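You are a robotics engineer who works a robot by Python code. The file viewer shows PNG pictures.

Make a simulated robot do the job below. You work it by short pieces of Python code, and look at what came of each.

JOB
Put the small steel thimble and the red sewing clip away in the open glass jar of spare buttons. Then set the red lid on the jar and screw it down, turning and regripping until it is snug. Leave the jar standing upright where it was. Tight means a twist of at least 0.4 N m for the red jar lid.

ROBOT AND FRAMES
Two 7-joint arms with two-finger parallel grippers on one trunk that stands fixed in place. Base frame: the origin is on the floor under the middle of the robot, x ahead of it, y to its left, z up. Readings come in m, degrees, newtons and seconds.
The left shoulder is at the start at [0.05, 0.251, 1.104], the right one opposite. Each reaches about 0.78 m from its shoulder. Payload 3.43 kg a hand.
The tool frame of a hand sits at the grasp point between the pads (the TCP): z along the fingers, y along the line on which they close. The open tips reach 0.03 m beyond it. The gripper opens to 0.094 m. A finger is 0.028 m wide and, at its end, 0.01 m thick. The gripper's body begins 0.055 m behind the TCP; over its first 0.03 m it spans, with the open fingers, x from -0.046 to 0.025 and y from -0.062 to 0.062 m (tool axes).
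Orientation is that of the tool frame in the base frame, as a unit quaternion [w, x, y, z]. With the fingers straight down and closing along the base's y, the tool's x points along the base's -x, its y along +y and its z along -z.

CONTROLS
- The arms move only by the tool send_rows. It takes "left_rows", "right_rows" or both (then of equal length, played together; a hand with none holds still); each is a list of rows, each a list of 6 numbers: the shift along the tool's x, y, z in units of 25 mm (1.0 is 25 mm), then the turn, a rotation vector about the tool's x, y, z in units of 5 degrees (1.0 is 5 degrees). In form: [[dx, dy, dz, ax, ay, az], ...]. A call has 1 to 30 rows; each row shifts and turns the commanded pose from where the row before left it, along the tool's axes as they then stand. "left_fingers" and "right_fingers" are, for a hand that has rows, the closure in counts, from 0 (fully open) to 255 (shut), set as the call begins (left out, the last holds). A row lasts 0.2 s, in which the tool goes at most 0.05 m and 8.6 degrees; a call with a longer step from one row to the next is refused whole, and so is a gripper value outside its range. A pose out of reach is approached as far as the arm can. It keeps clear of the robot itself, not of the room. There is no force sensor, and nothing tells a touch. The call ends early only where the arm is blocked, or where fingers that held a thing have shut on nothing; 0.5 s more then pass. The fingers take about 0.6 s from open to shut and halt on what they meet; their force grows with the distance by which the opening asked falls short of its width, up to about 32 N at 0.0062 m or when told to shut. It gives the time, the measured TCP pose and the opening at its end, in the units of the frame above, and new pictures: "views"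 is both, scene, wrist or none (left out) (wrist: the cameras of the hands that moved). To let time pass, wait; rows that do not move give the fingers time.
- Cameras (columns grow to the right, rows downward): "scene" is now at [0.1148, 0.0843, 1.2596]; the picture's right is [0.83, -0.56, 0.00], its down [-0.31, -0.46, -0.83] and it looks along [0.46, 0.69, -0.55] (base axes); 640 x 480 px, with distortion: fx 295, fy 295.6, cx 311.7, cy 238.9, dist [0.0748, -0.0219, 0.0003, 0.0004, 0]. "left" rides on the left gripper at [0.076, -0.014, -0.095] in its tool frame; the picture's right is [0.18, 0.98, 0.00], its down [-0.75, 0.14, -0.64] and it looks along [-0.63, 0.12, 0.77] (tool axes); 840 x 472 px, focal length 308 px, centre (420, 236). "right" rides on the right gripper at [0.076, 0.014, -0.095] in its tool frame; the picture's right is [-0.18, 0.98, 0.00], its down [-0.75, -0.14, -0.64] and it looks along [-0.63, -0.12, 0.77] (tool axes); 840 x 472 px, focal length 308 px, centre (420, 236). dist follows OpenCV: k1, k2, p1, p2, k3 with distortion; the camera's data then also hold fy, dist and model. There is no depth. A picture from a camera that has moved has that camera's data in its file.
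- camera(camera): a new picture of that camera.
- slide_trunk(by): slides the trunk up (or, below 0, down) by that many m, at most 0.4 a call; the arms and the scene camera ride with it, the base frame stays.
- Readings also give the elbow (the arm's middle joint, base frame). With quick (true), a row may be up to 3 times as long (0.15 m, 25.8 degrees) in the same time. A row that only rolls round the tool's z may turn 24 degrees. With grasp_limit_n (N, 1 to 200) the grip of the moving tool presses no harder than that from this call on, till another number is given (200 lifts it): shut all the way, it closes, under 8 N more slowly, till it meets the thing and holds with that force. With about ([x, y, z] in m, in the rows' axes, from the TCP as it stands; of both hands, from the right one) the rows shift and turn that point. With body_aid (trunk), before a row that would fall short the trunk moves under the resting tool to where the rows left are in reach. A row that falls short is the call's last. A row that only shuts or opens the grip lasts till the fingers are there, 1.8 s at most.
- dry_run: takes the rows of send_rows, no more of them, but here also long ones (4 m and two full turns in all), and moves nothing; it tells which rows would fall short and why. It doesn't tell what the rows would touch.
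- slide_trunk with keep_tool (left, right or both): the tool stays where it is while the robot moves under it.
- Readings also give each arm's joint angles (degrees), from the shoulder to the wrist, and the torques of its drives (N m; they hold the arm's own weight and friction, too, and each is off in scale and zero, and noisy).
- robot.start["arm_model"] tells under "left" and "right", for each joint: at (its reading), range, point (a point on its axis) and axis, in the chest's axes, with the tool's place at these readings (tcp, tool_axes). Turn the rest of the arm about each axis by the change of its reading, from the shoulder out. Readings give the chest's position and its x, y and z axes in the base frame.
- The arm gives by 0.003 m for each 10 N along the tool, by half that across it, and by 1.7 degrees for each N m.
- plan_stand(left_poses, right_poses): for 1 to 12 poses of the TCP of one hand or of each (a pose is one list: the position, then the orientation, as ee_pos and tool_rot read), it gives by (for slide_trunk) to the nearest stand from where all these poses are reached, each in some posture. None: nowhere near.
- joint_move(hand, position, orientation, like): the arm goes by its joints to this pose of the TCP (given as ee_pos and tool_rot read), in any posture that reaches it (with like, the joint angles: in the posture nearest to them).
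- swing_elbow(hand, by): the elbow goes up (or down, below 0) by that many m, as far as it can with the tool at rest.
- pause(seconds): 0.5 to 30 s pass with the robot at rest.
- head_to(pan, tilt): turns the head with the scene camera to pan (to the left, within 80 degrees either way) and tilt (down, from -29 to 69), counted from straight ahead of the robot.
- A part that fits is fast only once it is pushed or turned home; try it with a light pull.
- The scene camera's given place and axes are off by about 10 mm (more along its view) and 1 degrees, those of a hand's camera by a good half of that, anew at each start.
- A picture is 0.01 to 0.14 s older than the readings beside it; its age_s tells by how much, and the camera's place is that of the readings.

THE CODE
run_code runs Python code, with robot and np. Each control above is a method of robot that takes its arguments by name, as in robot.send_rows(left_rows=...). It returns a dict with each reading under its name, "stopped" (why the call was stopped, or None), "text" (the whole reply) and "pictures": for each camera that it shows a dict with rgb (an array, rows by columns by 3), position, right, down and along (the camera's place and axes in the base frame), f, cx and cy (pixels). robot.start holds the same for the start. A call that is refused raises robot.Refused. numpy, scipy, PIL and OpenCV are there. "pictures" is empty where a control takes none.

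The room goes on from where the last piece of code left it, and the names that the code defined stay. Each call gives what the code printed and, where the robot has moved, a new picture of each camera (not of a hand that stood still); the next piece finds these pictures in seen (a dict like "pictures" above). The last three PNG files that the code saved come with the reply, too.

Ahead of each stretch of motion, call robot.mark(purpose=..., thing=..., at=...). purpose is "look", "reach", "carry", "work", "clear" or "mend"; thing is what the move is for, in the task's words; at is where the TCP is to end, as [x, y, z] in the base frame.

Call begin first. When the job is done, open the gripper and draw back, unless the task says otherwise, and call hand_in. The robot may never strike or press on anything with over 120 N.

Request:
begin()

```text
The code runs in /workdir/runs/start0.
clock: 0.0
left_ee_pos: [0.2808, 0.3369, 1.0745]
left_tool_rot: [0.0, 0.0, 1.0, -0.001]
left_opening: 0.0941
left_joint angles: [4.2, 113.8, 21.5, 127.8, -55.5, 94.1, -137.3]
left_joint torques: [4.14, 7.16, 4.19, -2.61, 0.11, 0.03, -0.1]
left_elbow: [0.0588, 0.5185, 1.2338]
right_ee_pos: [0.3353, 0.0646, 1.0397]
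right_tool_rot: [0.001, 0.001, 1.0, -0.001]
right_opening: 0.094
right_joint angles: [101.7, -2.9, -77.5, 89.4, -78.2, 101.8, -85.2]
right_joint torques: [10.55, 0.61, 6.61, -0.69, 0.01, -0.09, -0.1]
right_elbow: [0.3392, -0.2169, 1.1657]
trunk travel left (down, up): [-0.319, 0.112]
chest position: [0.0017, -0.0006, 1.1037]
chest axes: [[1.0, 0.0, 0.0], [0.0, 1.0, 0.0], [0.0, 0.0, 1.0]]
head pan, tilt: [56.2, 33.5]
at 0 s; pictures: scene, right, left
```

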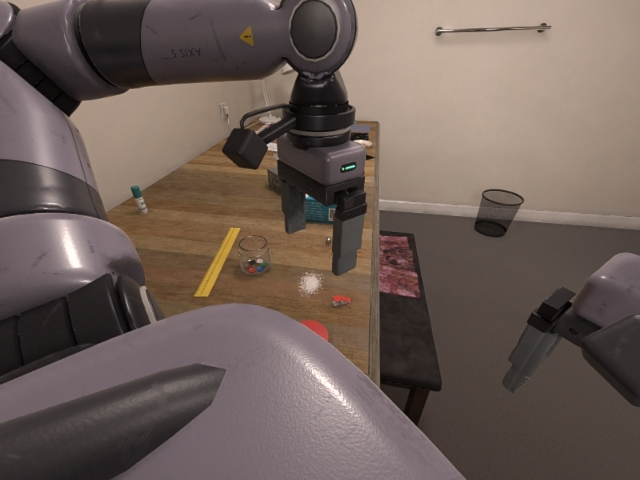

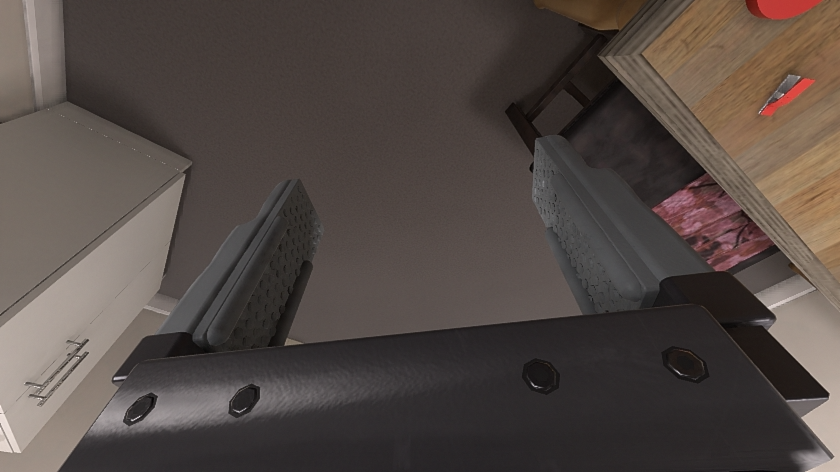

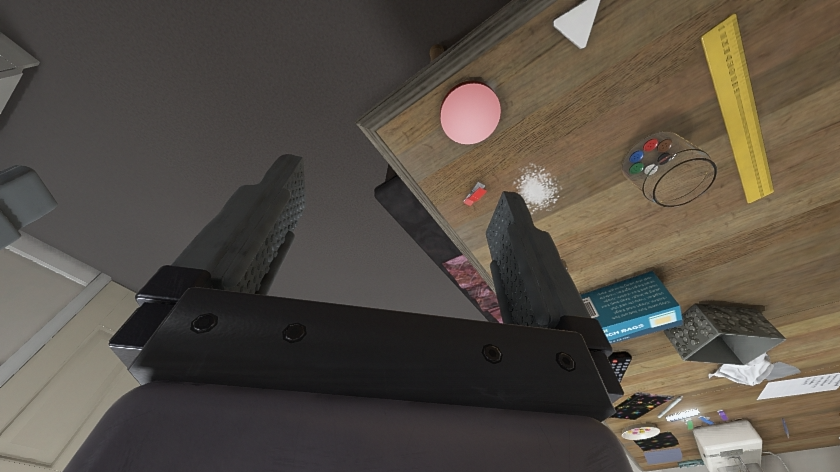

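```python
import json
print(robot.start.keys())
for k,v in robot.start.items():
    if k not in('pictures','text'): print(k,v)
for k,p in robot.start['pictures'].items():
    print(k,{a:(b if a!='rgb' else b.shape) for a,b in p.items()})
from PIL import Image
P0=robot.start['pictures']
def crop(p,box,s,name):
    im=Image.fromarray(np.asarray(p['rgb']).astype('uint8')).crop(box); im=im.resize((int(im.width*s),int(im.height*s)),Image.BICUBIC); im.save(name)
crop(P0['scene'],(200,190,400,360),6,'a.png')
crop(P0['left'],(420,60,740,300),4,'b.png')
crop(P0['right'],(700,0,840,140),6,'c.png')
```

```text
dict_keys(['stopped', 'text', 'clock', 'left_ee_pos', 'left_tool_rot', 'left_opening', 'left_joint angles', 'left_joint torques', 'left_elbow', 'right_ee_pos', 'right_tool_rot', 'right_opening', 'right_joint angles', 'right_joint torques', 'right_elbow', 'trunk travel left (down, up)', 'chest position', 'chest axes', 'head pan, tilt', 'pictures', 'arm_model'])
stopped None
clock 0.0
left_ee_pos [0.2808, 0.3369, 1.0745]
left_tool_rot [0.0, 0.0, 1.0, -0.001]
left_opening 0.0941
left_joint angles [4.2, 113.8, 21.5, 127.8, -55.5, 94.1, -137.3]
left_joint torques [4.14, 7.16, 4.19, -2.61, 0.11, 0.03, -0.1]
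left_elbow [0.0588, 0.5185, 1.2338]
right_ee_pos [0.3353, 0.0646, 1.0397]
right_tool_rot [0.001, 0.001, 1.0, -0.001]
right_opening 0.094
right_joint angles [101.7, -2.9, -77.5, 89.4, -78.2, 101.8, -85.2]
right_joint torques [10.55, 0.61, 6.61, -0.69, 0.01, -0.09, -0.1]
right_elbow [0.3392, -0.2169, 1.1657]
trunk travel left (down, up) [-0.319, 0.112]
chest position [0.0017, -0.0006, 1.1037]
chest axes [[1.0, 0.0, 0.0], [0.0, 1.0, 0.0], [0.0, 0.0, 1.0]]
head pan, tilt [56.2, 33.5]
arm_model {'left': {'at': [4.18, 113.84, 21.55, 127.75, -55.47, 94.11, -137.26], 'range': [[-66.0, 170.0], [-23.0, 147.0], [-147.0, 147.0], [2.0, 144.0], [-164.0, 164.0], [-115.0, 115.0], [-172.0, 172.0]], 'point': [[0.05, 0.1867, 0.0], [0.05, 0.2511, 0.0], [0.0474, 0.3328, 0.036], [0.0593, 0.5204, 0.128], [0.1374, 0.4706, 0.1459], [0.2808, 0.338, 0.16], [0.2807, 0.3379, 0.105]], 'axis': [[0.0, -1.0, 0.0], [0.9973, 0.0, 0.0728], [0.0294, -0.9147, -0.403], [0.4282, 0.3759, -0.8218], [-0.7321, 0.6774, -0.0717], [0.6791, 0.734, -0.0002], [0.0001, 0.0002, 1.0]], 'slides': [False, False, False, False, False, False, False], 'tcp': [0.2807, 0.3379, -0.03], 'tool_axes': [[-1.0, 0.0007, 0.0001], [0.0007, 1.0, -0.0002], [-0.0001, -0.0002, -1.0]]}, 'right': {'at': [101.68, -2.94, -77.51, 89.37, -78.2, 101.75, -85.17], 'range': [[-66.0, 170.0], [-23.0, 147.0], [-147.0, 147.0], [2.0, 144.0], [-164.0, 164.0], [-115.0, 115.0], [-172.0, 172.0]], 'point': [[0.05, -0.1867, 0.0], [0.05, -0.2511, 0.0], [0.1373, -0.2466, 0.0181], [0.3392, -0.2164, 0.0642], [0.3512, -0.1257, 0.087], [0.3351, 0.0654, 0.127], [0.3351, 0.0654, 0.072]], 'axis': [[0.0, -1.0, 0.0], [0.2025, 0.0, -0.9793], [0.978, 0.0513, 0.2023], [-0.1869, -0.216, 0.9583], [-0.0821, 0.9755, 0.2039], [-0.9965, -0.0839, 0.0002], [-0.0002, 0.0002, -1.0]], 'slides':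 [False, False, False, False, False, False, False], 'tcp': [0.3351, 0.0654, -0.063], 'tool_axes': [[-1.0, 0.0003, 0.0002], [0.0003, 1.0, 0.0002], [-0.0002, 0.0002, -1.0]]}}
scene {'position': array([0.1148, 0.0843, 1.2596]), 'right': array([ 0.8311, -0.5562,  0.    ]), 'down': array([-0.3071, -0.4589, -0.8337]), 'along': array([ 0.4637,  0.6928, -0.5522]), 'f': 295.0, 'cx': 311.7, 'cy': 238.9, 'fy': 295.6, 'dist': array([ 0.0748, -0.0219,  0.0003,  0.0004,  0.    ]), 'model': 'radial', 'age_s': 0.039, 'rgb': (480, 640, 3)}
right {'position': array([0.2578, 0.0799, 1.1356]), 'right': array([1.836e-01, 9.829e-01, 1.000e-04]), 'down': array([ 0.7536, -0.1408,  0.642 ]), 'along': array([ 0.6311, -0.1178, -0.7666]), 'f': 307.9, 'cx': 420.0, 'cy': 236.0, 'age_s': 0.03, 'rgb': (472, 840, 3)}
left {'position': array([0.2027, 0.3251, 1.1698]), 'right': array([-1.852e-01,  9.827e-01, -1.000e-04]), 'down': array([0.753 , 0.142 , 0.6424]), 'along': array([ 0.6314,  0.1189, -0.7664]), 'f': 307.9, 'cx': 420.0, 'cy': 236.0, 'age_s': 0.025, 'rgb': (472, 840, 3)}
at 0 s; pictures: a.png, b.png, c.png
```

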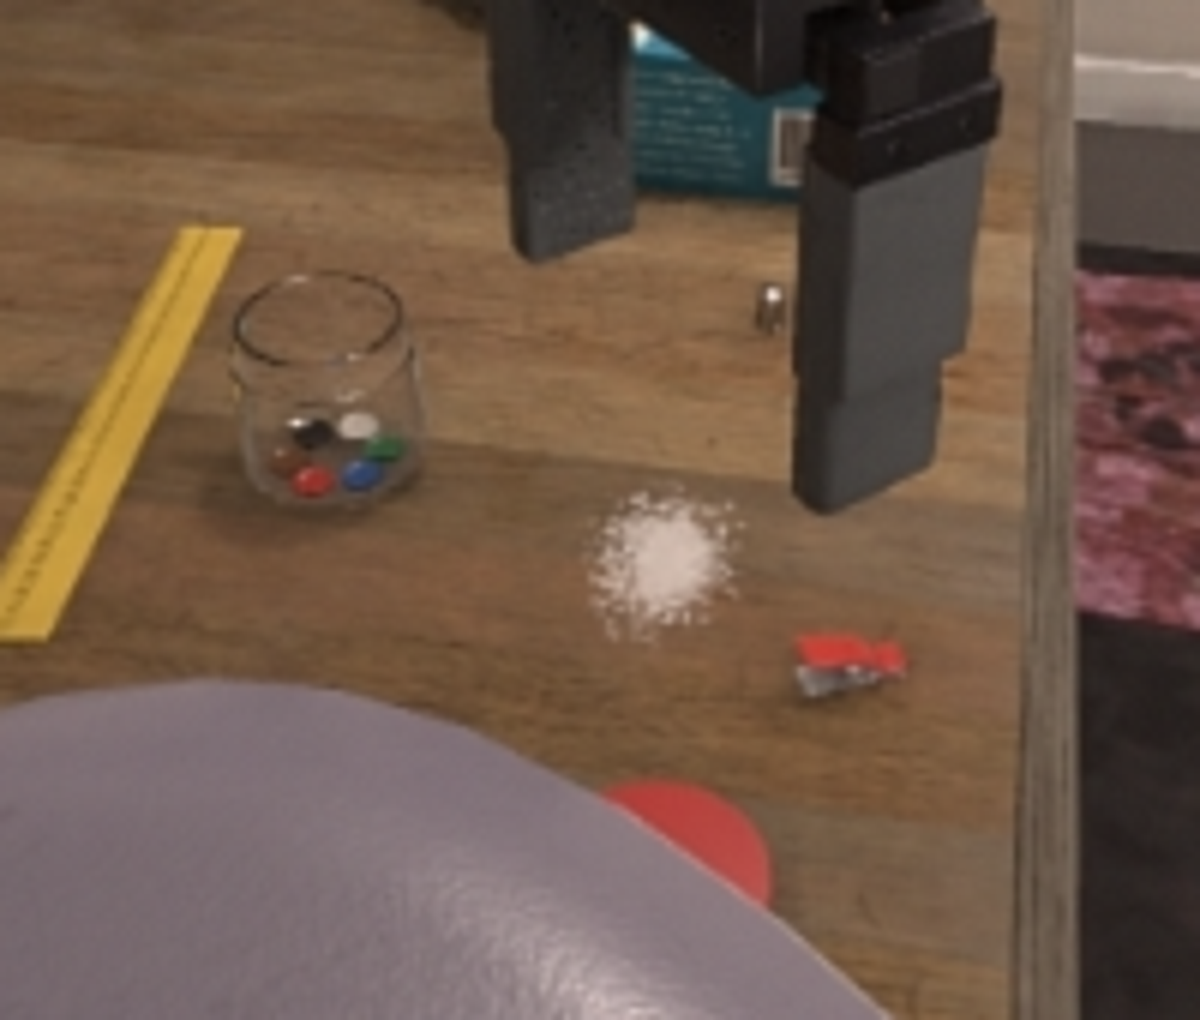

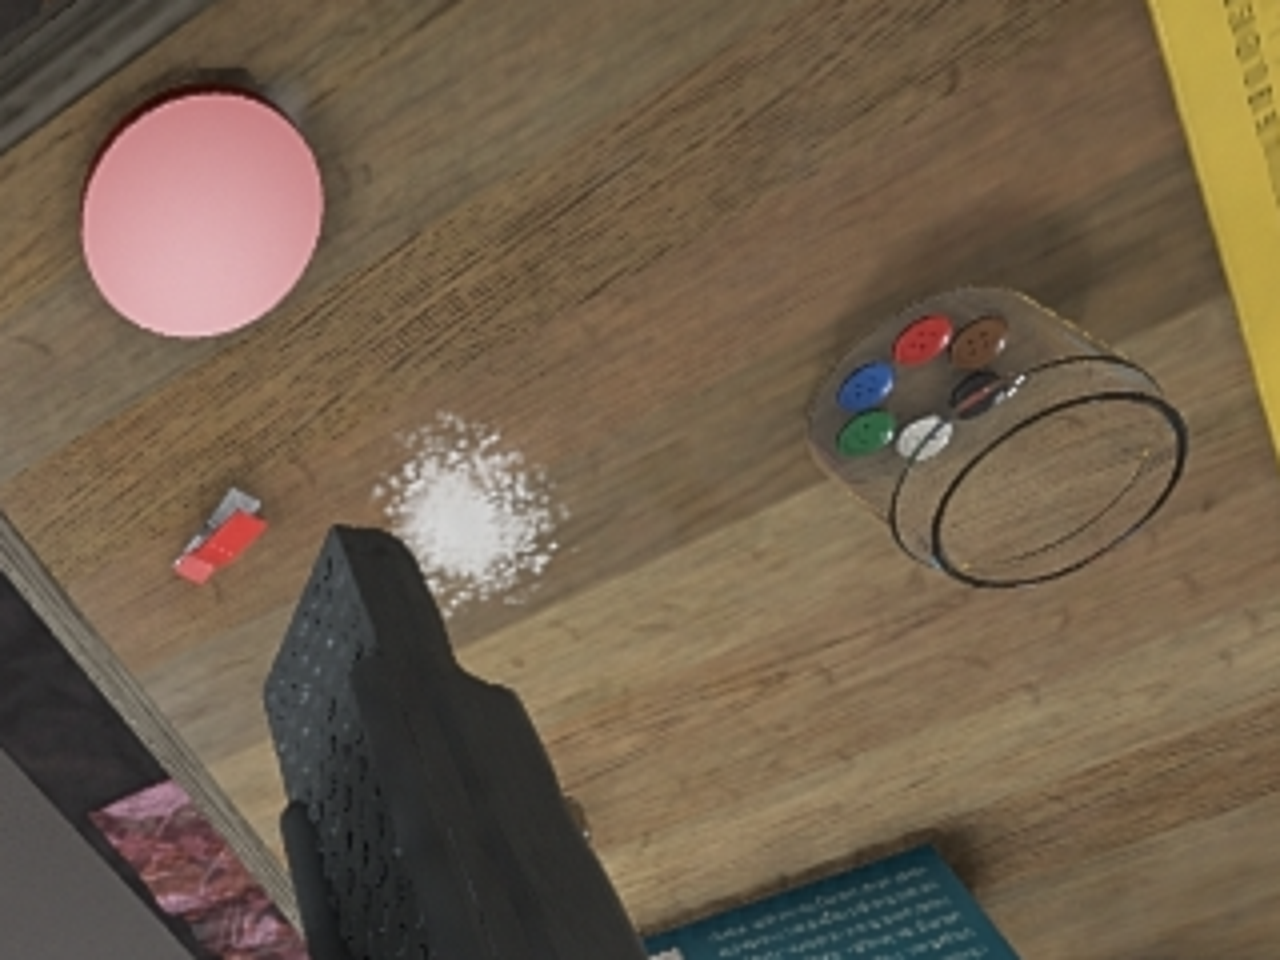

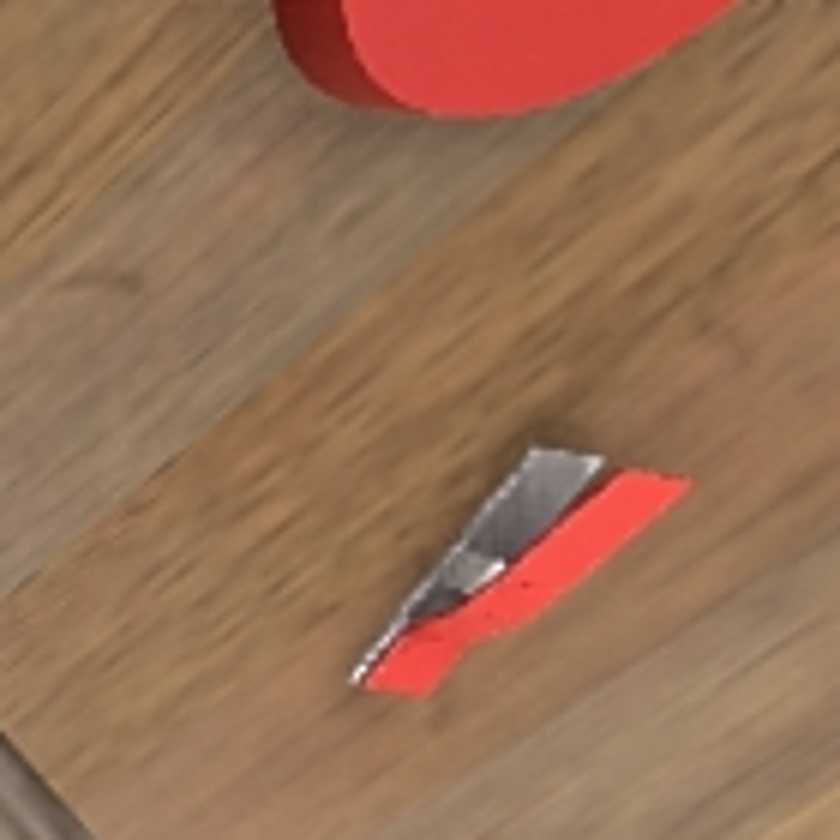

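```python
import cv2
from scipy.spatial.transform import Rotation as Ro
from scipy.optimize import least_squares
np.set_printoptions(precision=4,suppress=True,linewidth=150)
def KK(p): return np.array([[p['f'],0,p['cx']],[0,p.get('fy',p['f']),p['cy']],[0,0,1.]])
def AX(p): return np.array([p['right'],p['down'],p['along']],float)
def ray(p,uv):
    d=p.get('dist',None)
    xy=cv2.undistortPoints(np.array([[uv]],float),KK(p),None if d is None else np.asarray(d,float))[0,0]
    v=AX(p).T@np.array([xy[0],xy[1],1.]); return np.array(p['position'],float),v/np.linalg.norm(v)
def proj(p,X):
    X=np.atleast_2d(X); c=(X-p['position'])@AX(p).T
    d=p.get('dist',None)
    return cv2.projectPoints(c.reshape(-1,1,3),np.zeros(3),np.zeros(3),KK(p),np.zeros(5) if d is None else np.asarray(d,float))[0][:,0]
def tri(obs):
    A=np.zeros((3,3));b=np.zeros(3)
    for p,uv in obs:
        o,v=ray(p,uv);M=np.eye(3)-np.outer(v,v);A+=M;b+=M@o
    X=np.linalg.solve(A,b)
    return X,[np.round(proj(p,X)[0]-uv,1) for p,uv in obs]
def onz(p,uv,z):
    o,v=ray(p,uv);return o+v*(z-o[2])/v[2]
S,L,R=P0['scene'],P0['left'],P0['right']
def s(u,v):return (200+u/6-.5,190+v/6-.5)
def l(u,v):return (420+u/4-.5,60+v/4-.5)
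def r(u,v):return (700+u/6-.5,v/6-.5)
for n,o in dict(red=[(S,s(313,482)),(L,l(922,340))],blue=[(S,s(360,476)),(L,l(866,386))],green=[(S,s(385,448)),(L,l(866,432))],white=[(S,s(358,426)),(L,l(923,437))],salt=[(S,s(663,558)),(L,l(467,515))],
  clip_nose=[(S,s(903,660)),(L,l(190,577)),(R,r(396,692))],clip_tail=[(S,s(799,650)),(L,l(251,518)),(R,r(658,475))],clipLR=[(L,l(251,518)),(R,r(658,475))],clipLRn=[(L,l(190,577)),(R,r(396,692))],cliptailLR=[(L,l(246,495)),(R,r(568,453))],
  rim=[(S,s(318,319)),(L,l(1060,488))],ruler=[(S,s(242,229)),(L,(751,203))],ruler2=[(S,s(48,640)),(L,(701,38))]).items():
    print(n,*tri(o))
```

```text
red [0.3143 0.66   0.7742] [array([-0.2,  0. ]), array([-0.3,  0.3])]
blue [0.3322 0.651  0.7753] [array([-0.1,  0. ]), array([-0.2,  0.2])]
green [0.3476 0.6595 0.778 ] [array([-0.4,  0.1]), array([-0.7,  0.6])]
white [0.3454 0.6812 0.7771] [array([-0.2,  0.1]), array([-0.4,  0.3])]
salt [0.4129 0.5424 0.7673] [array([-1.2,  0.6]), array([-1.1,  2. ])]
clip_nose [0.4497 0.4412 0.7788] [array([-2.9, -0.9]), array([-2.1,  0.3]), array([-4.2,  2.8])]
clip_tail [0.4095 0.4506 0.7961] [array([-2.1, -0.3]), array([-1.6, -0.4]), array([-2.6,  3.8])]
clipLR [0.4081 0.4526 0.7957] [array([ 0.1, -1.2]), array([0.2, 1.7])]
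clipLRn [0.4473 0.4438 0.7796] [array([ 0. , -0.4]), array([0.1, 0.6])]
cliptailLR [0.4087 0.4537 0.7785] [array([ 0.1, -1.2]), array([0.2, 1.7])]
rim [0.3266 0.6641 0.8512] [array([-0.5,  0.1]), array([-1.1,  0.8])]
ruler [0.372  0.8811 0.7691] [array([-0.3, -0. ]), array([-0.7,  0.3])]
ruler2 [0.1953 0.6476 0.758 ] [array([-0.1, -0. ]), array([-0.3,  0.2])]
at 0 s; pictures: none, as the robot has not moved
```

```python
def ortho(p,z,x0,x1,y0,y1,res=0.0006):
    # image: up = +x, left = +y
    xs=np.arange(x1,x0,-res);ys=np.arange(y1,y0,-res)
    X,Y=np.meshgrid(xs,ys,indexing='ij')
    P=np.stack([X.ravel(),Y.ravel(),np.full(X.size,z)],1)
    uv=proj(p,P).reshape(X.shape+(2,)).astype(np.float32)
    im=cv2.remap(np.asarray(p['rgb']).astype('uint8'),uv[...,0],uv[...,1],cv2.INTER_CUBIC)
    return im
def grid(im,x0,x1,y0,y1,res,step):
    im=im.copy()
    for x in np.arange(np.ceil(x0/step)*step,x1,step):
        v=int(round((x1-x)/res));cv2.line(im,(0,v),(im.shape[1],v),(0,255,255),1);cv2.putText(im,'x%.2f'%x,(2,v-2),0,.45,(255,255,255),1)
    for y in np.arange(np.ceil(y0/step)*step,y1,step):
        u=int(round((y1-y)/res));cv2.line(im,(u,0),(u,im.shape[0]),(0,255,255),1);cv2.putText(im,'y%.2f'%y,(u+2,12),0,.45,(255,255,255),1)
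    return im
B=(0.1,0.75,0.2,0.95)
Image.fromarray(grid(ortho(S,0.77,*B,0.0008),*B,0.0008,0.1)).save('a.png')
Image.fromarray(grid(ortho(L,0.77,*B,0.0008),*B,0.0008,0.1)).save('b.png')
print('thimble',onz(S,s(771,310),0.78),onz(S,s(771,328),0.77),onz(L,l(570,820),0.78))
print(tri([(S,s(771,310)),(L,l(570,822))]))
def circ(P):
    P=np.asarray(P)[:,:2];A=np.c_[2*P,np.ones(len(P))];x=np.linalg.lstsq(A,(P**2).sum(1),rcond=None)[0];rr=np.sqrt(x[2]+x[0]**2+x[1]**2);return x[:2],rr,np.std(np.linalg.norm(P-x[:2],axis=1))
lidpts=[l(*a) for a in [(84,230),(110,155),(215,93),(290,122),(324,200),(290,283),(190,337),(115,305)]]
for z in(.78,.79):print('lid',z,circ([onz(L,a,z) for a in lidpts]))
rimpts=[l(*a) for a in [(932,535),(1005,586),(1120,540),(1189,440),(1125,392),(1010,432)]]
for z in(.84,.85):print('rim',z,circ([onz(L,a,z) for a in rimpts]))
print(robot.plan_stand(right_poses=[[0.327,0.664,0.81,0.5,-0.5,0.5,0.5]])['text'])
```

```text
thimble [0.5503 0.6497 0.78  ] [0.5501 0.6489 0.77  ] [0.5422 0.6478 0.78  ]
(array([0.5508, 0.6533, 0.7755]), [array([-0.6,  0.7]), array([-0.4,  1.4])])
lid 0.78 (array([0.3195, 0.4105]), np.float64(0.036674268914044524), np.float64(0.000562327787556143))
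lid 0.79 (array([0.3165, 0.4084]), np.float64(0.03573342055811634), np.float64(0.0005479017283576905))
rim 0.84 (array([0.332 , 0.6773]), np.float64(0.03367937193646104), np.float64(0.0005413666419074758))
rim 0.85 (array([0.328 , 0.6666]), np.float64(0.032658165995397274), np.float64(0.0005249516436689387))
by: None
at 0 s; pictures: scene, a.png, b.png
```

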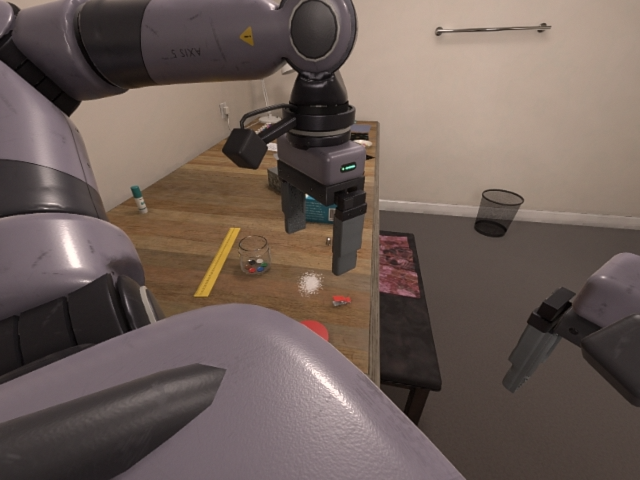

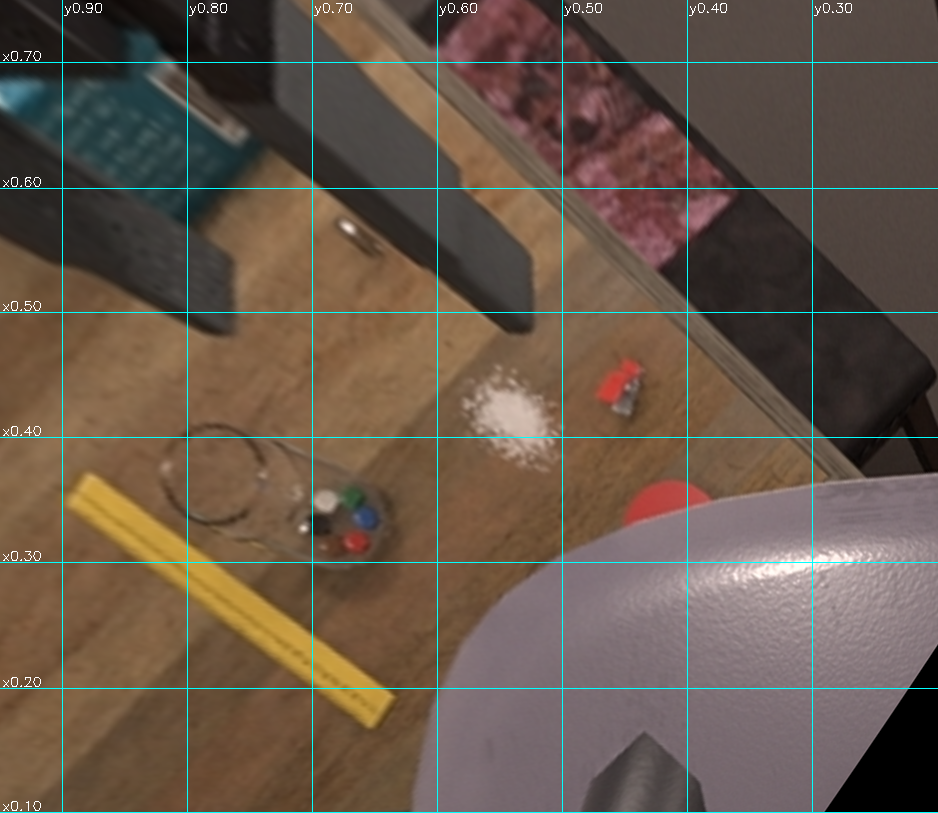

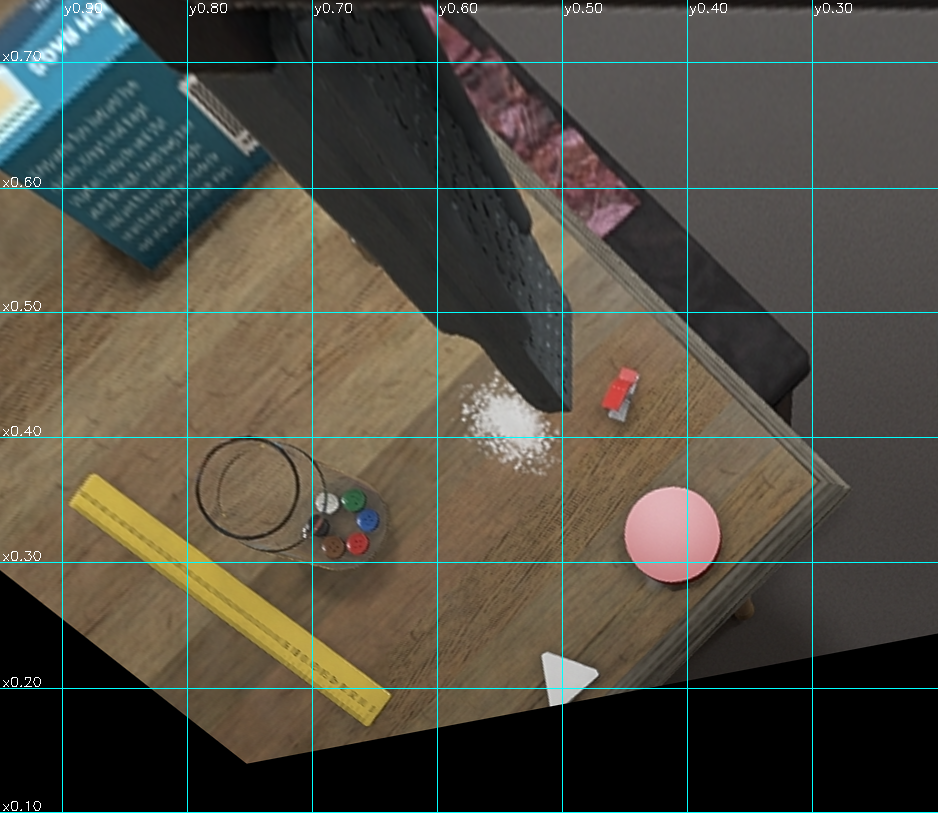

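```python
AM=robot.start['arm_model']
st=dict(robot.start)
def FK(h,q,chest=None):
    m=AM[h];chest=np.array(st['chest position'] if chest is None else chest)
    T=np.eye(4);pts=[];axs=[]
    for i in range(7):
        a=np.array(m['axis'][i]);a=a/np.linalg.norm(a);p=np.array(m['point'][i])
        pts.append(T[:3,:3]@p+T[:3,3]+chest);axs.append(T[:3,:3]@a)
        Rm=Ro.from_rotvec(a*np.radians(q[i]-m['at'][i])).as_matrix()
        D=np.eye(4);D[:3,:3]=Rm;D[:3,3]=p-Rm@p;T=T@D
    return T[:3,:3]@np.array(m['tcp'])+T[:3,3]+chest,T[:3,:3]@np.array(m['tool_axes']).T,np.array(pts),np.array(axs)
def q2R(q):return Ro.from_quat([q[1],q[2],q[3],q[0]]).as_matrix()
def R2q(Rm):
    q=Ro.from_matrix(Rm).as_quat();return [q[3],q[0],q[1],q[2]]
R0=np.diag([-1.,1,-1])
def Rz(a):return Ro.from_euler('z',a,degrees=True).as_matrix()
def Ry(a):return Ro.from_euler('y',a,degrees=True).as_matrix()
def ori(yaw,lean=0):  # heading yaw, fingers lean outwards (away from the camera side)
    return Rz(yaw)@Ry(-lean)@R0
p,Rm,pts,axs=FK('left',st['left_joint angles'])
print(p,pts,np.linalg.norm(pts[3]-pts[1]),np.linalg.norm(pts[5]-pts[3]))
for e in (2,10,20,30,40,60):
    q=list(st['left_joint angles']);q[3]=e;pp=FK('left',q)[2];print(e,np.linalg.norm(pp[5]-pp[1]))
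for lean in(0,10,15,20,25,30,35):
    Rm=ori(39,lean);P=np.array([0.55,0.65,0.778])-Rm[:,2]*0.02
    w=P-Rm[:,2]*0.19
    print(lean,np.linalg.norm(w-[.05,.251,1.104]),np.linalg.norm((w-[.05,.251,1.104])[:2]),robot.plan_stand(left_poses=[list(P)+R2q(Rm)])['text'])
crop(P0['scene'],(315,228,345,258),30,'a.png')
```

```text
[0.2823 0.3373 1.0734] [[0.0517 0.1861 1.1037]
 [0.0517 0.2505 1.1037]
 [0.0491 0.3322 1.1396]
 [0.061  0.5199 1.2315]
 [0.1391 0.4701 1.2494]
 [0.2824 0.3374 1.2634]
 [0.2823 0.3373 1.2084]] 0.2983169124587577 0.28871440856334923
2 0.5862728222666368
10 0.5869257704865617
20 0.5837228961053357
30 0.5760787563304933
40 0.5640515770879557
60 0.5272472719173268
0 0.6501207580134633 0.6396882053000509 by: None
10 0.6148857027431581 0.6032230787130493 by: None
15 0.5981534513582641 0.5853377276016433 by: None
20 0.5822597486118372 0.5678660480436851 by: None
25 0.5674009177471303 0.5509410103339155 by: -0.1
30 0.5537776811995829 0.5346914236089375 by: -0.1
35 0.541590635109394 0.519240955416572 by: -0.1
at 0 s; pictures: scene, a.png
```

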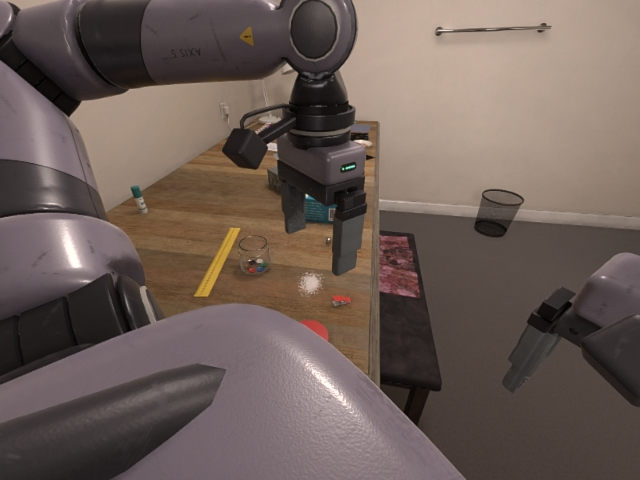

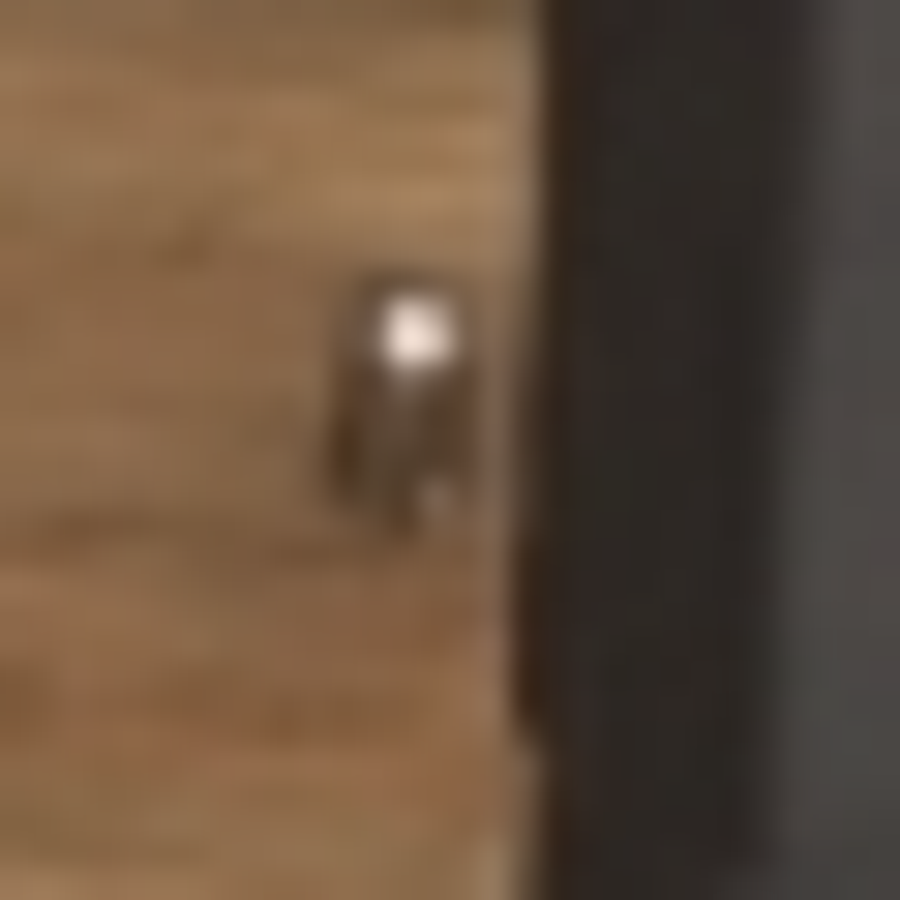

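```python
from scipy.spatial.transform import Slerp
from scipy.ndimage import gaussian_filter1d
cmd={h:(np.array(st[h+'_ee_pos']),q2R(st[h+'_tool_rot'])) for h in('left','right')}
LOG=[]  # pictures with tool poses
def pose(h):return np.array(st[h+'_ee_pos']),q2R(st[h+'_tool_rot'])
for k in P0: LOG.append((k,P0[k],dict(st)))
def path(h,wps,v=0.035,w=6.5,n=None,start=None,smooth=0.5):
    P=[(start or cmd[h])]+[(np.array(p,float),Rm) for p,Rm in wps]
    d=[max(np.linalg.norm(b[0]-a[0])/v,np.degrees(Ro.from_matrix(a[1].T@b[1]).magnitude())/w,1e-4) for a,b in zip(P,P[1:])]
    t=np.r_[0,np.cumsum(d)]
    if n is None:n=int(np.ceil(t[-1]+1))
    wt=np.ones(n)
    if n>=3:wt[0]=wt[-1]=.5
    u=np.cumsum(wt)/wt.sum()*t[-1];u[-1]=t[-1]
    tt=np.linspace(0,t[-1],401);pp=np.stack([np.interp(tt,t,[a[0][i] for a in P]) for i in range(3)],1)
    if len(wps)>1 and smooth>0:
        ext=np.r_[2*pp[0]-pp[:0:-1],pp,2*pp[-1]-pp[-2::-1]]
        pp=gaussian_filter1d(ext,min(smooth*400/t[-1],90),axis=0)[400:801]
    sl=Slerp(t,Ro.from_matrix([a[1] for a in P]))
    return [(np.array([np.interp(x,tt,pp[:,i]) for i in range(3)]),sl(min(x,t[-1])).as_matrix()) for x in u]
def torows(h,poses,start=None):
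    p0,Ra=start or cmd[h];rows=[]
    for p,Rb in poses:
        rows.append([round(float(x),5) for x in np.r_[Ra.T@(p-p0)/0.025,np.degrees(Ro.from_matrix(Ra.T@Rb).as_rotvec())/5]]);p0,Ra=p,Rb
    return rows
def cnt(w):return int(np.clip(round(255*(1-w/0.094)),0,255))
def upd(res):
    for k,v in res.items():
        if k not in('pictures','text'):st[k]=v
def show(hs=('left',)):
    print('t',st['clock'],'stopped',st['stopped'],'chest z',st['chest position'][2])
    for h in hs:
        p,Rm=pose(h)
        print(h,p,'err mm',np.round((p-cmd[h][0])*1e3,1),'rot err',np.round(np.degrees(Ro.from_matrix(Rm@cmd[h][1].T).as_rotvec()),2),'open',st[h+'_opening']);print('  q',st[h+'_joint angles'],'tau',st[h+'_joint torques'],'elbow',st[h+'_elbow'])
def go(left=None,right=None,lf=None,rf=None,quiet=False,**kw):
    a={}
    if left is not None:a['left_rows']=torows('left',left)
    if right is not None:a['right_rows']=torows('right',right)
    if lf is not None:a['left_fingers']=lf
    if rf is not None:a['right_fingers']=rf
    res=robot.send_rows(**a,**kw);upd(res)
    if left is not None:cmd['left']=left[-1]
    if right is not None:cmd['right']=right[-1]
    if res['stopped']:print(res['text'])
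    if not quiet:show([h for h,x in(('left',left),('right',right)) if x is not None])
    return res
def snap(*cams):
    out=[]
    for c in cams:
        p=robot.camera(camera=c)['pictures'][c];LOG.append((c,p,dict(st)));out.append(p)
    return out if len(out)>1 else out[0]
def dry(h,wps,start=None):
    return robot.dry_run(**{h+'_rows':torows(h,[(np.array(p,float),Rm) for p,Rm in wps],start)})['text']
for lean in(28,32,36):
    Rt=ori(39,lean);G=np.array([0.55,0.65,0.78])-Rt[:,2]*0.022
    print(lean,G,dry('left',[(G-Rt[:,2]*0.08,Rt),(G,Rt)]))
```

```text
28 [0.542  0.6435 0.7994] left hand would fall short: row 2 (row 2: joint 1 at its end (1 is at the shoulder); short by 0.044 m and 0.0 degrees; another posture of the arm reaches the last pose; with body_aid the robot looks for a place from which the rows are in reach)
32 [0.5409 0.6427 0.7987] left hand would fall short: row 2 (row 2: joint 1 at its end (1 is at the shoulder); short by 0.036 m and 0.0 degrees; another posture of the arm reaches the last pose; with body_aid the robot looks for a place from which the rows are in reach)
36 [0.54   0.6419 0.7978] left hand would fall short: row 2 (row 2: joint 1 at its end (1 is at the shoulder); short by 0.03 m and 0.0 degrees; another posture of the arm reaches the last pose; with body_aid the robot looks for a place from which the rows are in reach)
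at 0 s; pictures: scene
```

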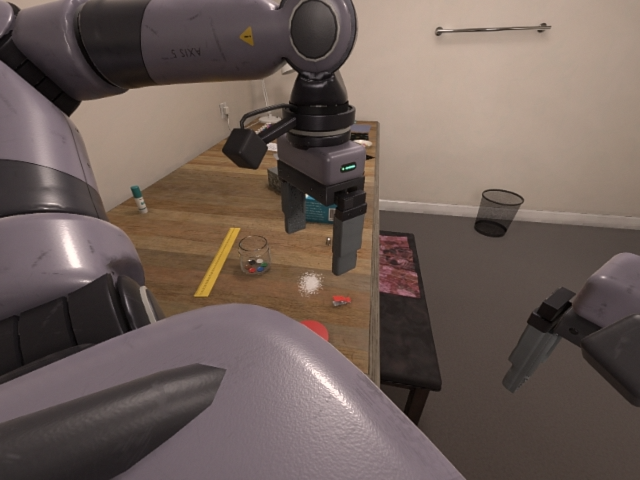

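```python
def IK(h,P,Rm,q0,chest=None,wq=2e-5,ez=None):
    lo,hi=np.array(AM[h]['range']).T
    q0=np.clip(q0,lo+1,hi-1)
    def f(q):
        p,Rq,pts,_=FK(h,q,chest)
        e=np.r_[p-P,0.2*Ro.from_matrix(Rq@Rm.T).as_rotvec(),wq*(q-q0)]
        if ez is not None:e=np.r_[e,0.03*(pts[3][2]-ez)]
        return e
    o=least_squares(f,q0,bounds=(lo,hi));return o.x,np.linalg.norm(o.fun[:6])
Rt=ori(39,32);G=np.array([0.55,0.65,0.78])-Rt[:,2]*0.022
pre=G-Rt[:,2]*0.11
q0=np.array(st['left_joint angles'])
rng=np.random.default_rng(0)
lo,hi=np.array(AM['left']['range']).T
for ez in(1.0,1.05,1.1,1.15,1.2):
    sols=[]
    for i in range(14):
        q,e=IK('left',pre,Rt,rng.uniform(lo,hi),wq=1e-7,ez=ez)
        if e<1e-3 and abs(FK('left',q)[2][3][2]-ez)<.01 and not any(np.abs(q-s_).max()<5 for s_ in sols):sols.append(q)
    for q in sols:print(ez,np.round(q),FK('left',q)[2][3])
```

```text
1.0 [ 68.   1.  73.  81. -46. -76. -37.] [0.3306 0.2724 1.    ]
1.0 [  30.   65.  -16.   81. -134.   77. -142.] [0.1347 0.5176 1.    ]
1.0 [ 30.  65. -16.  81.  46. -77.  38.] [0.1347 0.5176 1.    ]
1.0 [ 68.   1.  73.  81. 134.  76. 143.] [0.3306 0.2724 1.    ]
1.05 [ 79.  -1.  87.  81. 123.  67. 135.] [0.3449 0.2632 1.05  ]
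1.05 [ 46.  75. -44.  81.  57. -68.  45.] [0.1288 0.5336 1.05  ]
1.05 [  46.   75.  -44.   81. -123.   68. -135.] [0.1289 0.5336 1.05  ]
1.1 [ 90.  -1. 100.  81. -67. -58. -50.] [0.3496 0.2659 1.1   ]
1.1 [ 90.  78. -99.  81.  67. -58.  51.] [0.1326 0.5376 1.1   ]
1.1 [ 90.  -1. 100.  81. 113.  58. 130.] [0.3496 0.2659 1.1   ]
1.1 [  90.   78.  -99.   81. -113.   58. -129.] [0.1326 0.5376 1.1   ]
1.15 [ 125.   72. -147.   81.   77.  -47.   55.] [0.1457 0.5298 1.1499]
1.15 [100.   2. 113.  81. 103.  47. 125.] [0.3449 0.2805 1.15  ]
1.15 [-55. 108.  33.  81.  77. -47.  55.] [0.1457 0.5298 1.15  ]
1.15 [100.   2. 113.  81. -77. -47. -55.] [0.3449 0.2805 1.15  ]
1.15 [ 125.   72. -147.   81. -103.   47. -125.] [0.1457 0.5298 1.1499]
1.2 [112.   9. 127.  81. -91. -34. -57.] [0.3275 0.3109 1.2   ]
1.2 [-44. 120.   8.  81.  90. -34.  58.] [0.1716 0.5061 1.2   ]
1.2 [112.   9. 127.  81.  89.  34. 123.] [0.3275 0.3109 1.2   ]
at 0 s; pictures: none, as the robot has not moved
```

```python
qt,e=IK('left',pre,Rt,np.array([30,65,-16,81,-134,77,-142.]),ez=1.01,wq=1e-7)
print(qt,e)
ok=True
for a in np.linspace(0,1,9):
    p,Rm,pts,_=FK('left',q0+(qt-q0)*a);print(p,Rm[:,2],pts[3]);ok&=p[2]>0.88
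if ok:
    robot.mark(purpose='reach',thing='small steel thimble',at=[float(x) for x in G])
    res=robot.joint_move(hand='left',position=[float(x) for x in pre],orientation=[float(x) for x in R2q(Rt)],like=[float(x) for x in qt]);upd(res);cmd['left']=(pre,Rt);print(res['text']);show()
    L1,S1=snap('left','scene')
    print(dry('left',[(G,Rt)]))
    u,v=proj(L1,[0.55,0.65,0.778])[0];print(u,v)
    crop(L1,(int(u)-40,int(v)-40,int(u)+40,int(v)+40),10,'a.png')
```

```text
[  32.1358   67.06    -20.3213   81.1674 -131.5247   74.9338 -140.5306] 3.5854277012085e-11
[0.2823 0.3373 1.0734] [-0.0004 -0.0003 -1.    ] [0.061  0.5199 1.2315]
[0.3249 0.374  1.0734] [ 0.1484 -0.0364 -0.9883] [0.0577 0.5319 1.2025]
[0.3618 0.4164 1.0673] [ 0.2713 -0.037  -0.9618] [0.0581 0.5407 1.1724]
[0.3929 0.4608 1.0533] [ 0.3627 -0.0081 -0.9319] [0.0622 0.5461 1.1421]
[0.4189 0.5035 1.031 ] [ 0.4214  0.0424 -0.9059] [0.0699 0.5481 1.1122]
[0.4408 0.5412 1.0013] [ 0.4495  0.1069 -0.8869] [0.0812 0.5467 1.0834]
[0.4601 0.5717 0.9664] [ 0.4523  0.179  -0.8737] [0.0957 0.5417 1.0564]
[0.4779 0.5934 0.9289] [ 0.4369  0.2552 -0.8626] [0.113  0.5335 1.0318]
[0.4956 0.606  0.8919] [ 0.4118  0.3335 -0.848 ] [0.1327 0.5219 1.01  ]
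clock: 2.2
left_ee_pos: [0.4963, 0.6068, 0.8918]
left_tool_rot: [0.258, -0.32, 0.907, 0.091]
left_opening: 0.0941
left_joint angles: [33.9, 67.9, -23.1, 80.6, -130.2, 74.0, -140.3]
left_joint torques: [8.13, 8.96, 5.42, 2.55, -0.32, -0.44, -0.04]
left_elbow: [0.1342, 0.5247, 1.014]
right_ee_pos: [0.3353, 0.0646, 1.0398]
right_tool_rot: [0.001, 0.001, 1.0, -0.001]
right_opening: 0.094
right_joint angles: [101.7, -2.9, -77.5, 89.3, -78.2, 101.8, -85.2]
right_joint torques: [10.37, 0.26, 6.43, -0.49, 0.11, -0.1, -0.06]
right_elbow: [0.3392, -0.2169, 1.1657]
trunk travel left (down, up): [-0.319, 0.112]
chest position: [0.0017, -0.0006, 1.1032]
chest axes: [[1.0, -0.0001, 0.0], [0.0001, 1.0, 0.0], [0.0, 0.0, 1.0]]
head pan, tilt: [56.2, 33.5]
t 2.2 stopped None chest z 1.1032
left [0.4963 0.6068 0.8918] err mm [ 0.7  0.8 -0.1] rot err [-0.16  0.19 -0.13] open 0.0941
  q [33.9, 67.9, -23.1, 80.6, -130.2, 74.0, -140.3] tau [8.13, 8.96, 5.42, 2.55, -0.32, -0.44, -0.04] elbow [0.1342, 0.5247, 1.014]
every row is in reach
418.7905265326386 116.9444043490369
at 2 s; pictures: scene, left, a.png
```

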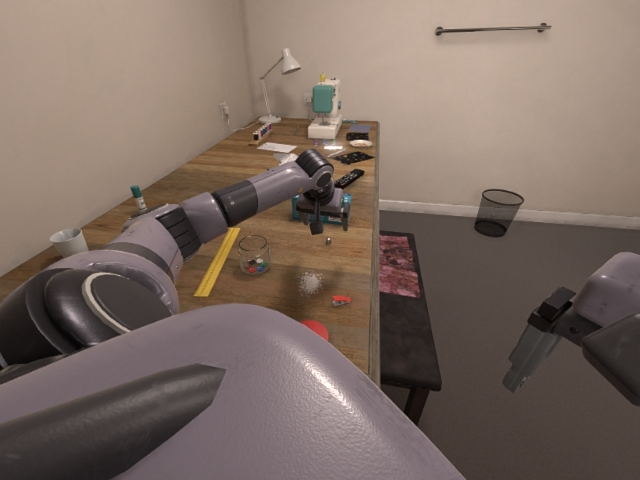

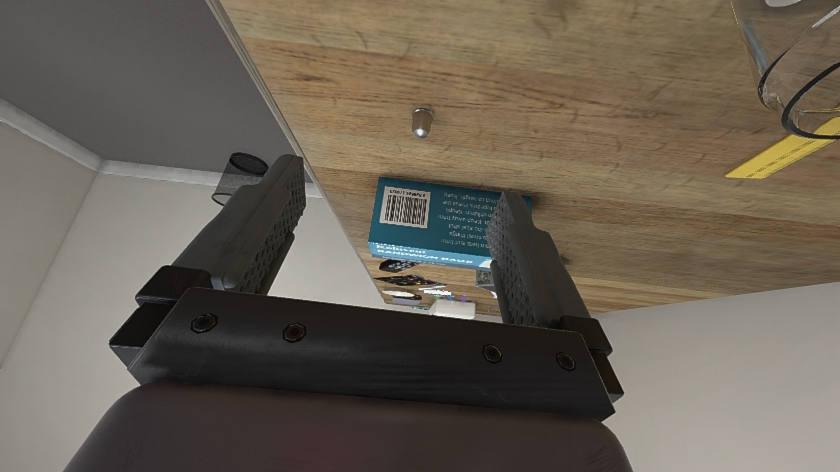

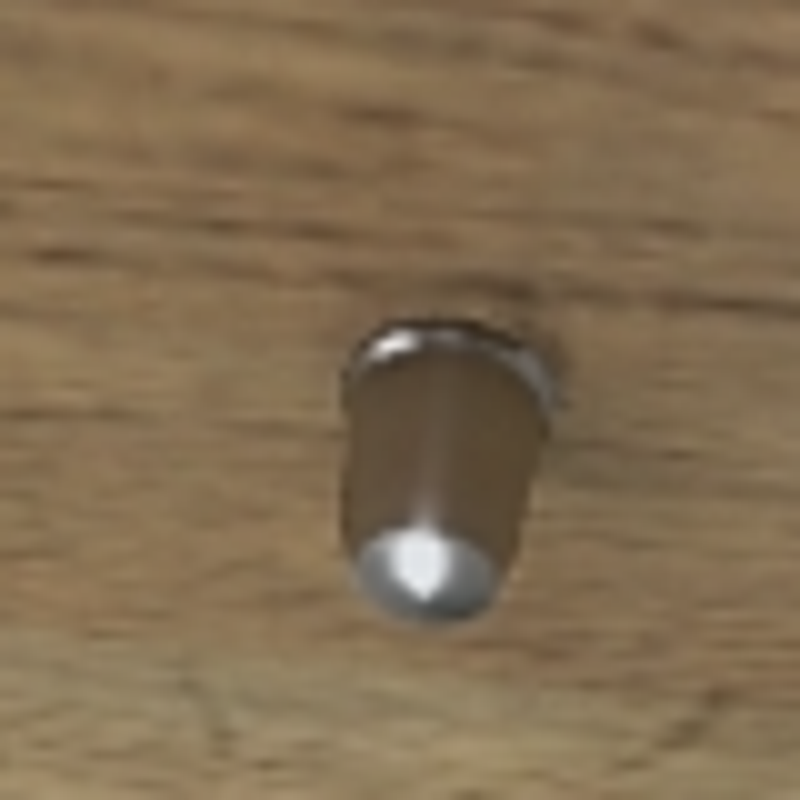

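```python
def handmask(name,p):
    m=np.ones(p['rgb'].shape[:2],np.uint8)*255
    rgb=cv2.GaussianBlur(np.asarray(p['rgb']).astype(np.float32),(0,0),1.2)
    r_,g_,b_=rgb[...,0],rgb[...,1],rgb[...,2]
    wood=(r_>b_*1.15)&(r_>55)&(g_>0.6*r_)
    m[~wood]=0
    return cv2.erode(m,np.ones((3,3),np.uint8),borderValue=0)
def match(i,j,z,B=(0.12,0.72,0.25,0.95),res=0.0008,hw=22,sr=14,cam=lambda k:LOG[k][1],thr=0.62):
    ims=[];ms=[]
    for k in(i,j):
        p=cam(k)
        g=ortho(p,z,*B,res).astype(np.float32).mean(2);g=np.log(g+10)
        g=cv2.GaussianBlur(g,(0,0),1.0)-cv2.GaussianBlur(g,(0,0),5);ims.append(g)
        pm=dict(p);pm['rgb']=handmask(LOG[k][0],p);ms.append(ortho(pm,z,*B,res)>200)
    out=[]
    H,W=ims[0].shape
    for a in range(hw+sr,H-hw-sr,24):
        for b in range(hw+sr,W-hw-sr,24):
            X=np.array([B[1]-a*res,B[3]-b*res,z])
            if min((X-cam(k)['position'])@cam(k)['along'] for k in(i,j))<0.02:continue
            if min(m[a-hw:a+hw+1,b-hw:b+hw+1].mean() for m in ms)<0.99:continue
            c=cv2.matchTemplate(ims[1][a-hw-sr:a+hw+sr+1,b-hw-sr:b+hw+sr+1],ims[0][a-hw:a+hw+1,b-hw:b+hw+1],cv2.TM_CCOEFF_NORMED)
            y,x=np.unravel_index(c.argmax(),c.shape)
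            if c.max()<thr or min(x,y)<1 or max(x,y)>2*sr-1:continue
            g=np.array([c[y+1,x]-c[y-1,x],c[y,x+1]-c[y,x-1]])/2
            hxy=(c[y+1,x+1]+c[y-1,x-1]-c[y+1,x-1]-c[y-1,x+1])/4
            Hs=np.array([[c[y+1,x]+c[y-1,x]-2*c[y,x],hxy],[hxy,c[y,x+1]+c[y,x-1]-2*c[y,x]]])
            if np.linalg.eigvalsh(Hs).max()>-0.015:continue
            d=np.array([y-sr,x-sr])-np.linalg.solve(Hs,g)
            X2=X-np.r_[d*res,0]
            out.append((i,proj(cam(i),X)[0],j,proj(cam(j),X2)[0],X,d*res,c.max()))
    return out
print([(i,a[0]) for i,a in enumerate(LOG)])
M={}
for ij in[(2,3),(0,2),(1,2),(0,3),(0,1)]:
    M[ij]=match(*ij,0.768);print(ij,len(M[ij]),np.median([m[5] for m in M[ij]],0) if M[ij] else None)
for m in M[(2,3)]:print(m[4],m[5],m[6])
crop(L1,(220,140,340,260),8,'a.png');crop(L1,(460,175,580,295),8,'b.png')
```

```text
[(0, 'scene'), (1, 'right'), (2, 'left'), (3, 'left'), (4, 'scene')]
(2, 3) 45 [-0.0089  0.0009]
(0, 2) 158 [ 0.0016 -0.0005]
(1, 2) 23 [-0.0052  0.0025]
(0, 3) 0 None
(0, 1) 27 [ 0.0084 -0.0067]
[0.576  0.7292 0.768 ] [-0.0046 -0.0014] 0.73550755
[0.5568 0.7484 0.768 ] [-0.0061  0.0002] 0.699906
[0.5568 0.7292 0.768 ] [-0.006  -0.0012] 0.68686926
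[0.5568 0.71   0.768 ] [-0.0059 -0.003 ] 0.7638449
[0.5376 0.902  0.768 ] [-0.0061  0.0097] 0.6863345
[0.5376 0.7676 0.768 ] [-0.0074  0.0015] 0.7834148
[0.5376 0.7484 0.768 ] [-0.0073  0.0006] 0.79727054
[0.5376 0.7292 0.768 ] [-0.0074 -0.001 ] 0.770861
[0.5376 0.71   0.768 ] [-0.0073 -0.0024] 0.7357154
[0.5376 0.6908 0.768 ] [-0.0074 -0.0035] 0.727353
[0.5184 0.902  0.768 ] [-0.007   0.0099] 0.70689285
[0.5184 0.8828 0.768 ] [-0.0076  0.0089] 0.78930855
[0.5184 0.8636 0.768 ] [-0.0078  0.008 ] 0.7578527
[0.5184 0.7868 0.768 ] [-0.008   0.0026] 0.7785066
[0.5184 0.7676 0.768 ] [-0.0083  0.0014] 0.76903206
[0.5184 0.7484 0.768 ] [-0.0082  0.0003] 0.7968954
[0.5184 0.7292 0.768 ] [-0.0082 -0.0013] 0.7952975
[0.5184 0.71   0.768 ] [-0.0083 -0.0025] 0.74413836
[0.5184 0.6908 0.768 ] [-0.0085 -0.0037] 0.72642034
[0.5184 0.6716 0.768 ] [-0.0087 -0.0054] 0.71971524
[0.4992 0.902  0.768 ] [-0.0089  0.0102] 0.76279026
[0.4992 0.8828 0.768 ] [-0.0089  0.0087] 0.8483783
[0.4992 0.8636 0.768 ] [-0.0087  0.0078] 0.85499454
[0.4992 0.8444 0.768 ] [-0.0089  0.0064] 0.7270167
[0.4992 0.8252 0.768 ] [-0.0088  0.005 ] 0.7064338
[0.4992 0.806  0.768 ] [-0.0093  0.0038] 0.7824952
[0.4992 0.7868 0.768 ] [-0.0092  0.0032] 0.770261
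[0.4992 0.7676 0.768 ] [-0.0096  0.0011] 0.84140193
[0.4992 0.7484 0.768 ] [-0.0095  0.0002] 0.81238
[0.4992 0.7292 0.768 ] [-0.0097 -0.0013] 0.76217985
[0.4992 0.71   0.768 ] [-0.01   -0.0022] 0.7881569
[0.4992 0.6908 0.768 ] [-0.0102 -0.004 ] 0.73749465
[0.4992 0.6716 0.768 ] [-0.0103 -0.0053] 0.7590772
[0.4992 0.6524 0.768 ] [-0.0101 -0.0063] 0.7413165
[0.48  0.902 0.768] [-0.0098  0.01  ] 0.777783
[0.48   0.8828 0.768 ] [-0.0099  0.0086] 0.8201263
[0.48   0.8636 0.768 ] [-0.0096  0.0077] 0.86701804
[0.48   0.8444 0.768 ] [-0.0099  0.0059] 0.74934983
[0.48   0.8252 0.768 ] [-0.0102  0.0051] 0.7288867
[0.48  0.806 0.768] [-0.0101  0.0035] 0.72638667
[0.48   0.7868 0.768 ] [-0.0101  0.0027] 0.73149496
[0.48   0.7676 0.768 ] [-0.0102  0.0009] 0.78860813
[0.48   0.7484 0.768 ] [-0.0103 -0.0002] 0.7163207
[0.48   0.7292 0.768 ] [-0.0105 -0.0015] 0.7950308
[0.48   0.6524 0.768 ] [-0.0105 -0.0063] 0.80550545
at 2 s; pictures: a.png, b.png
```

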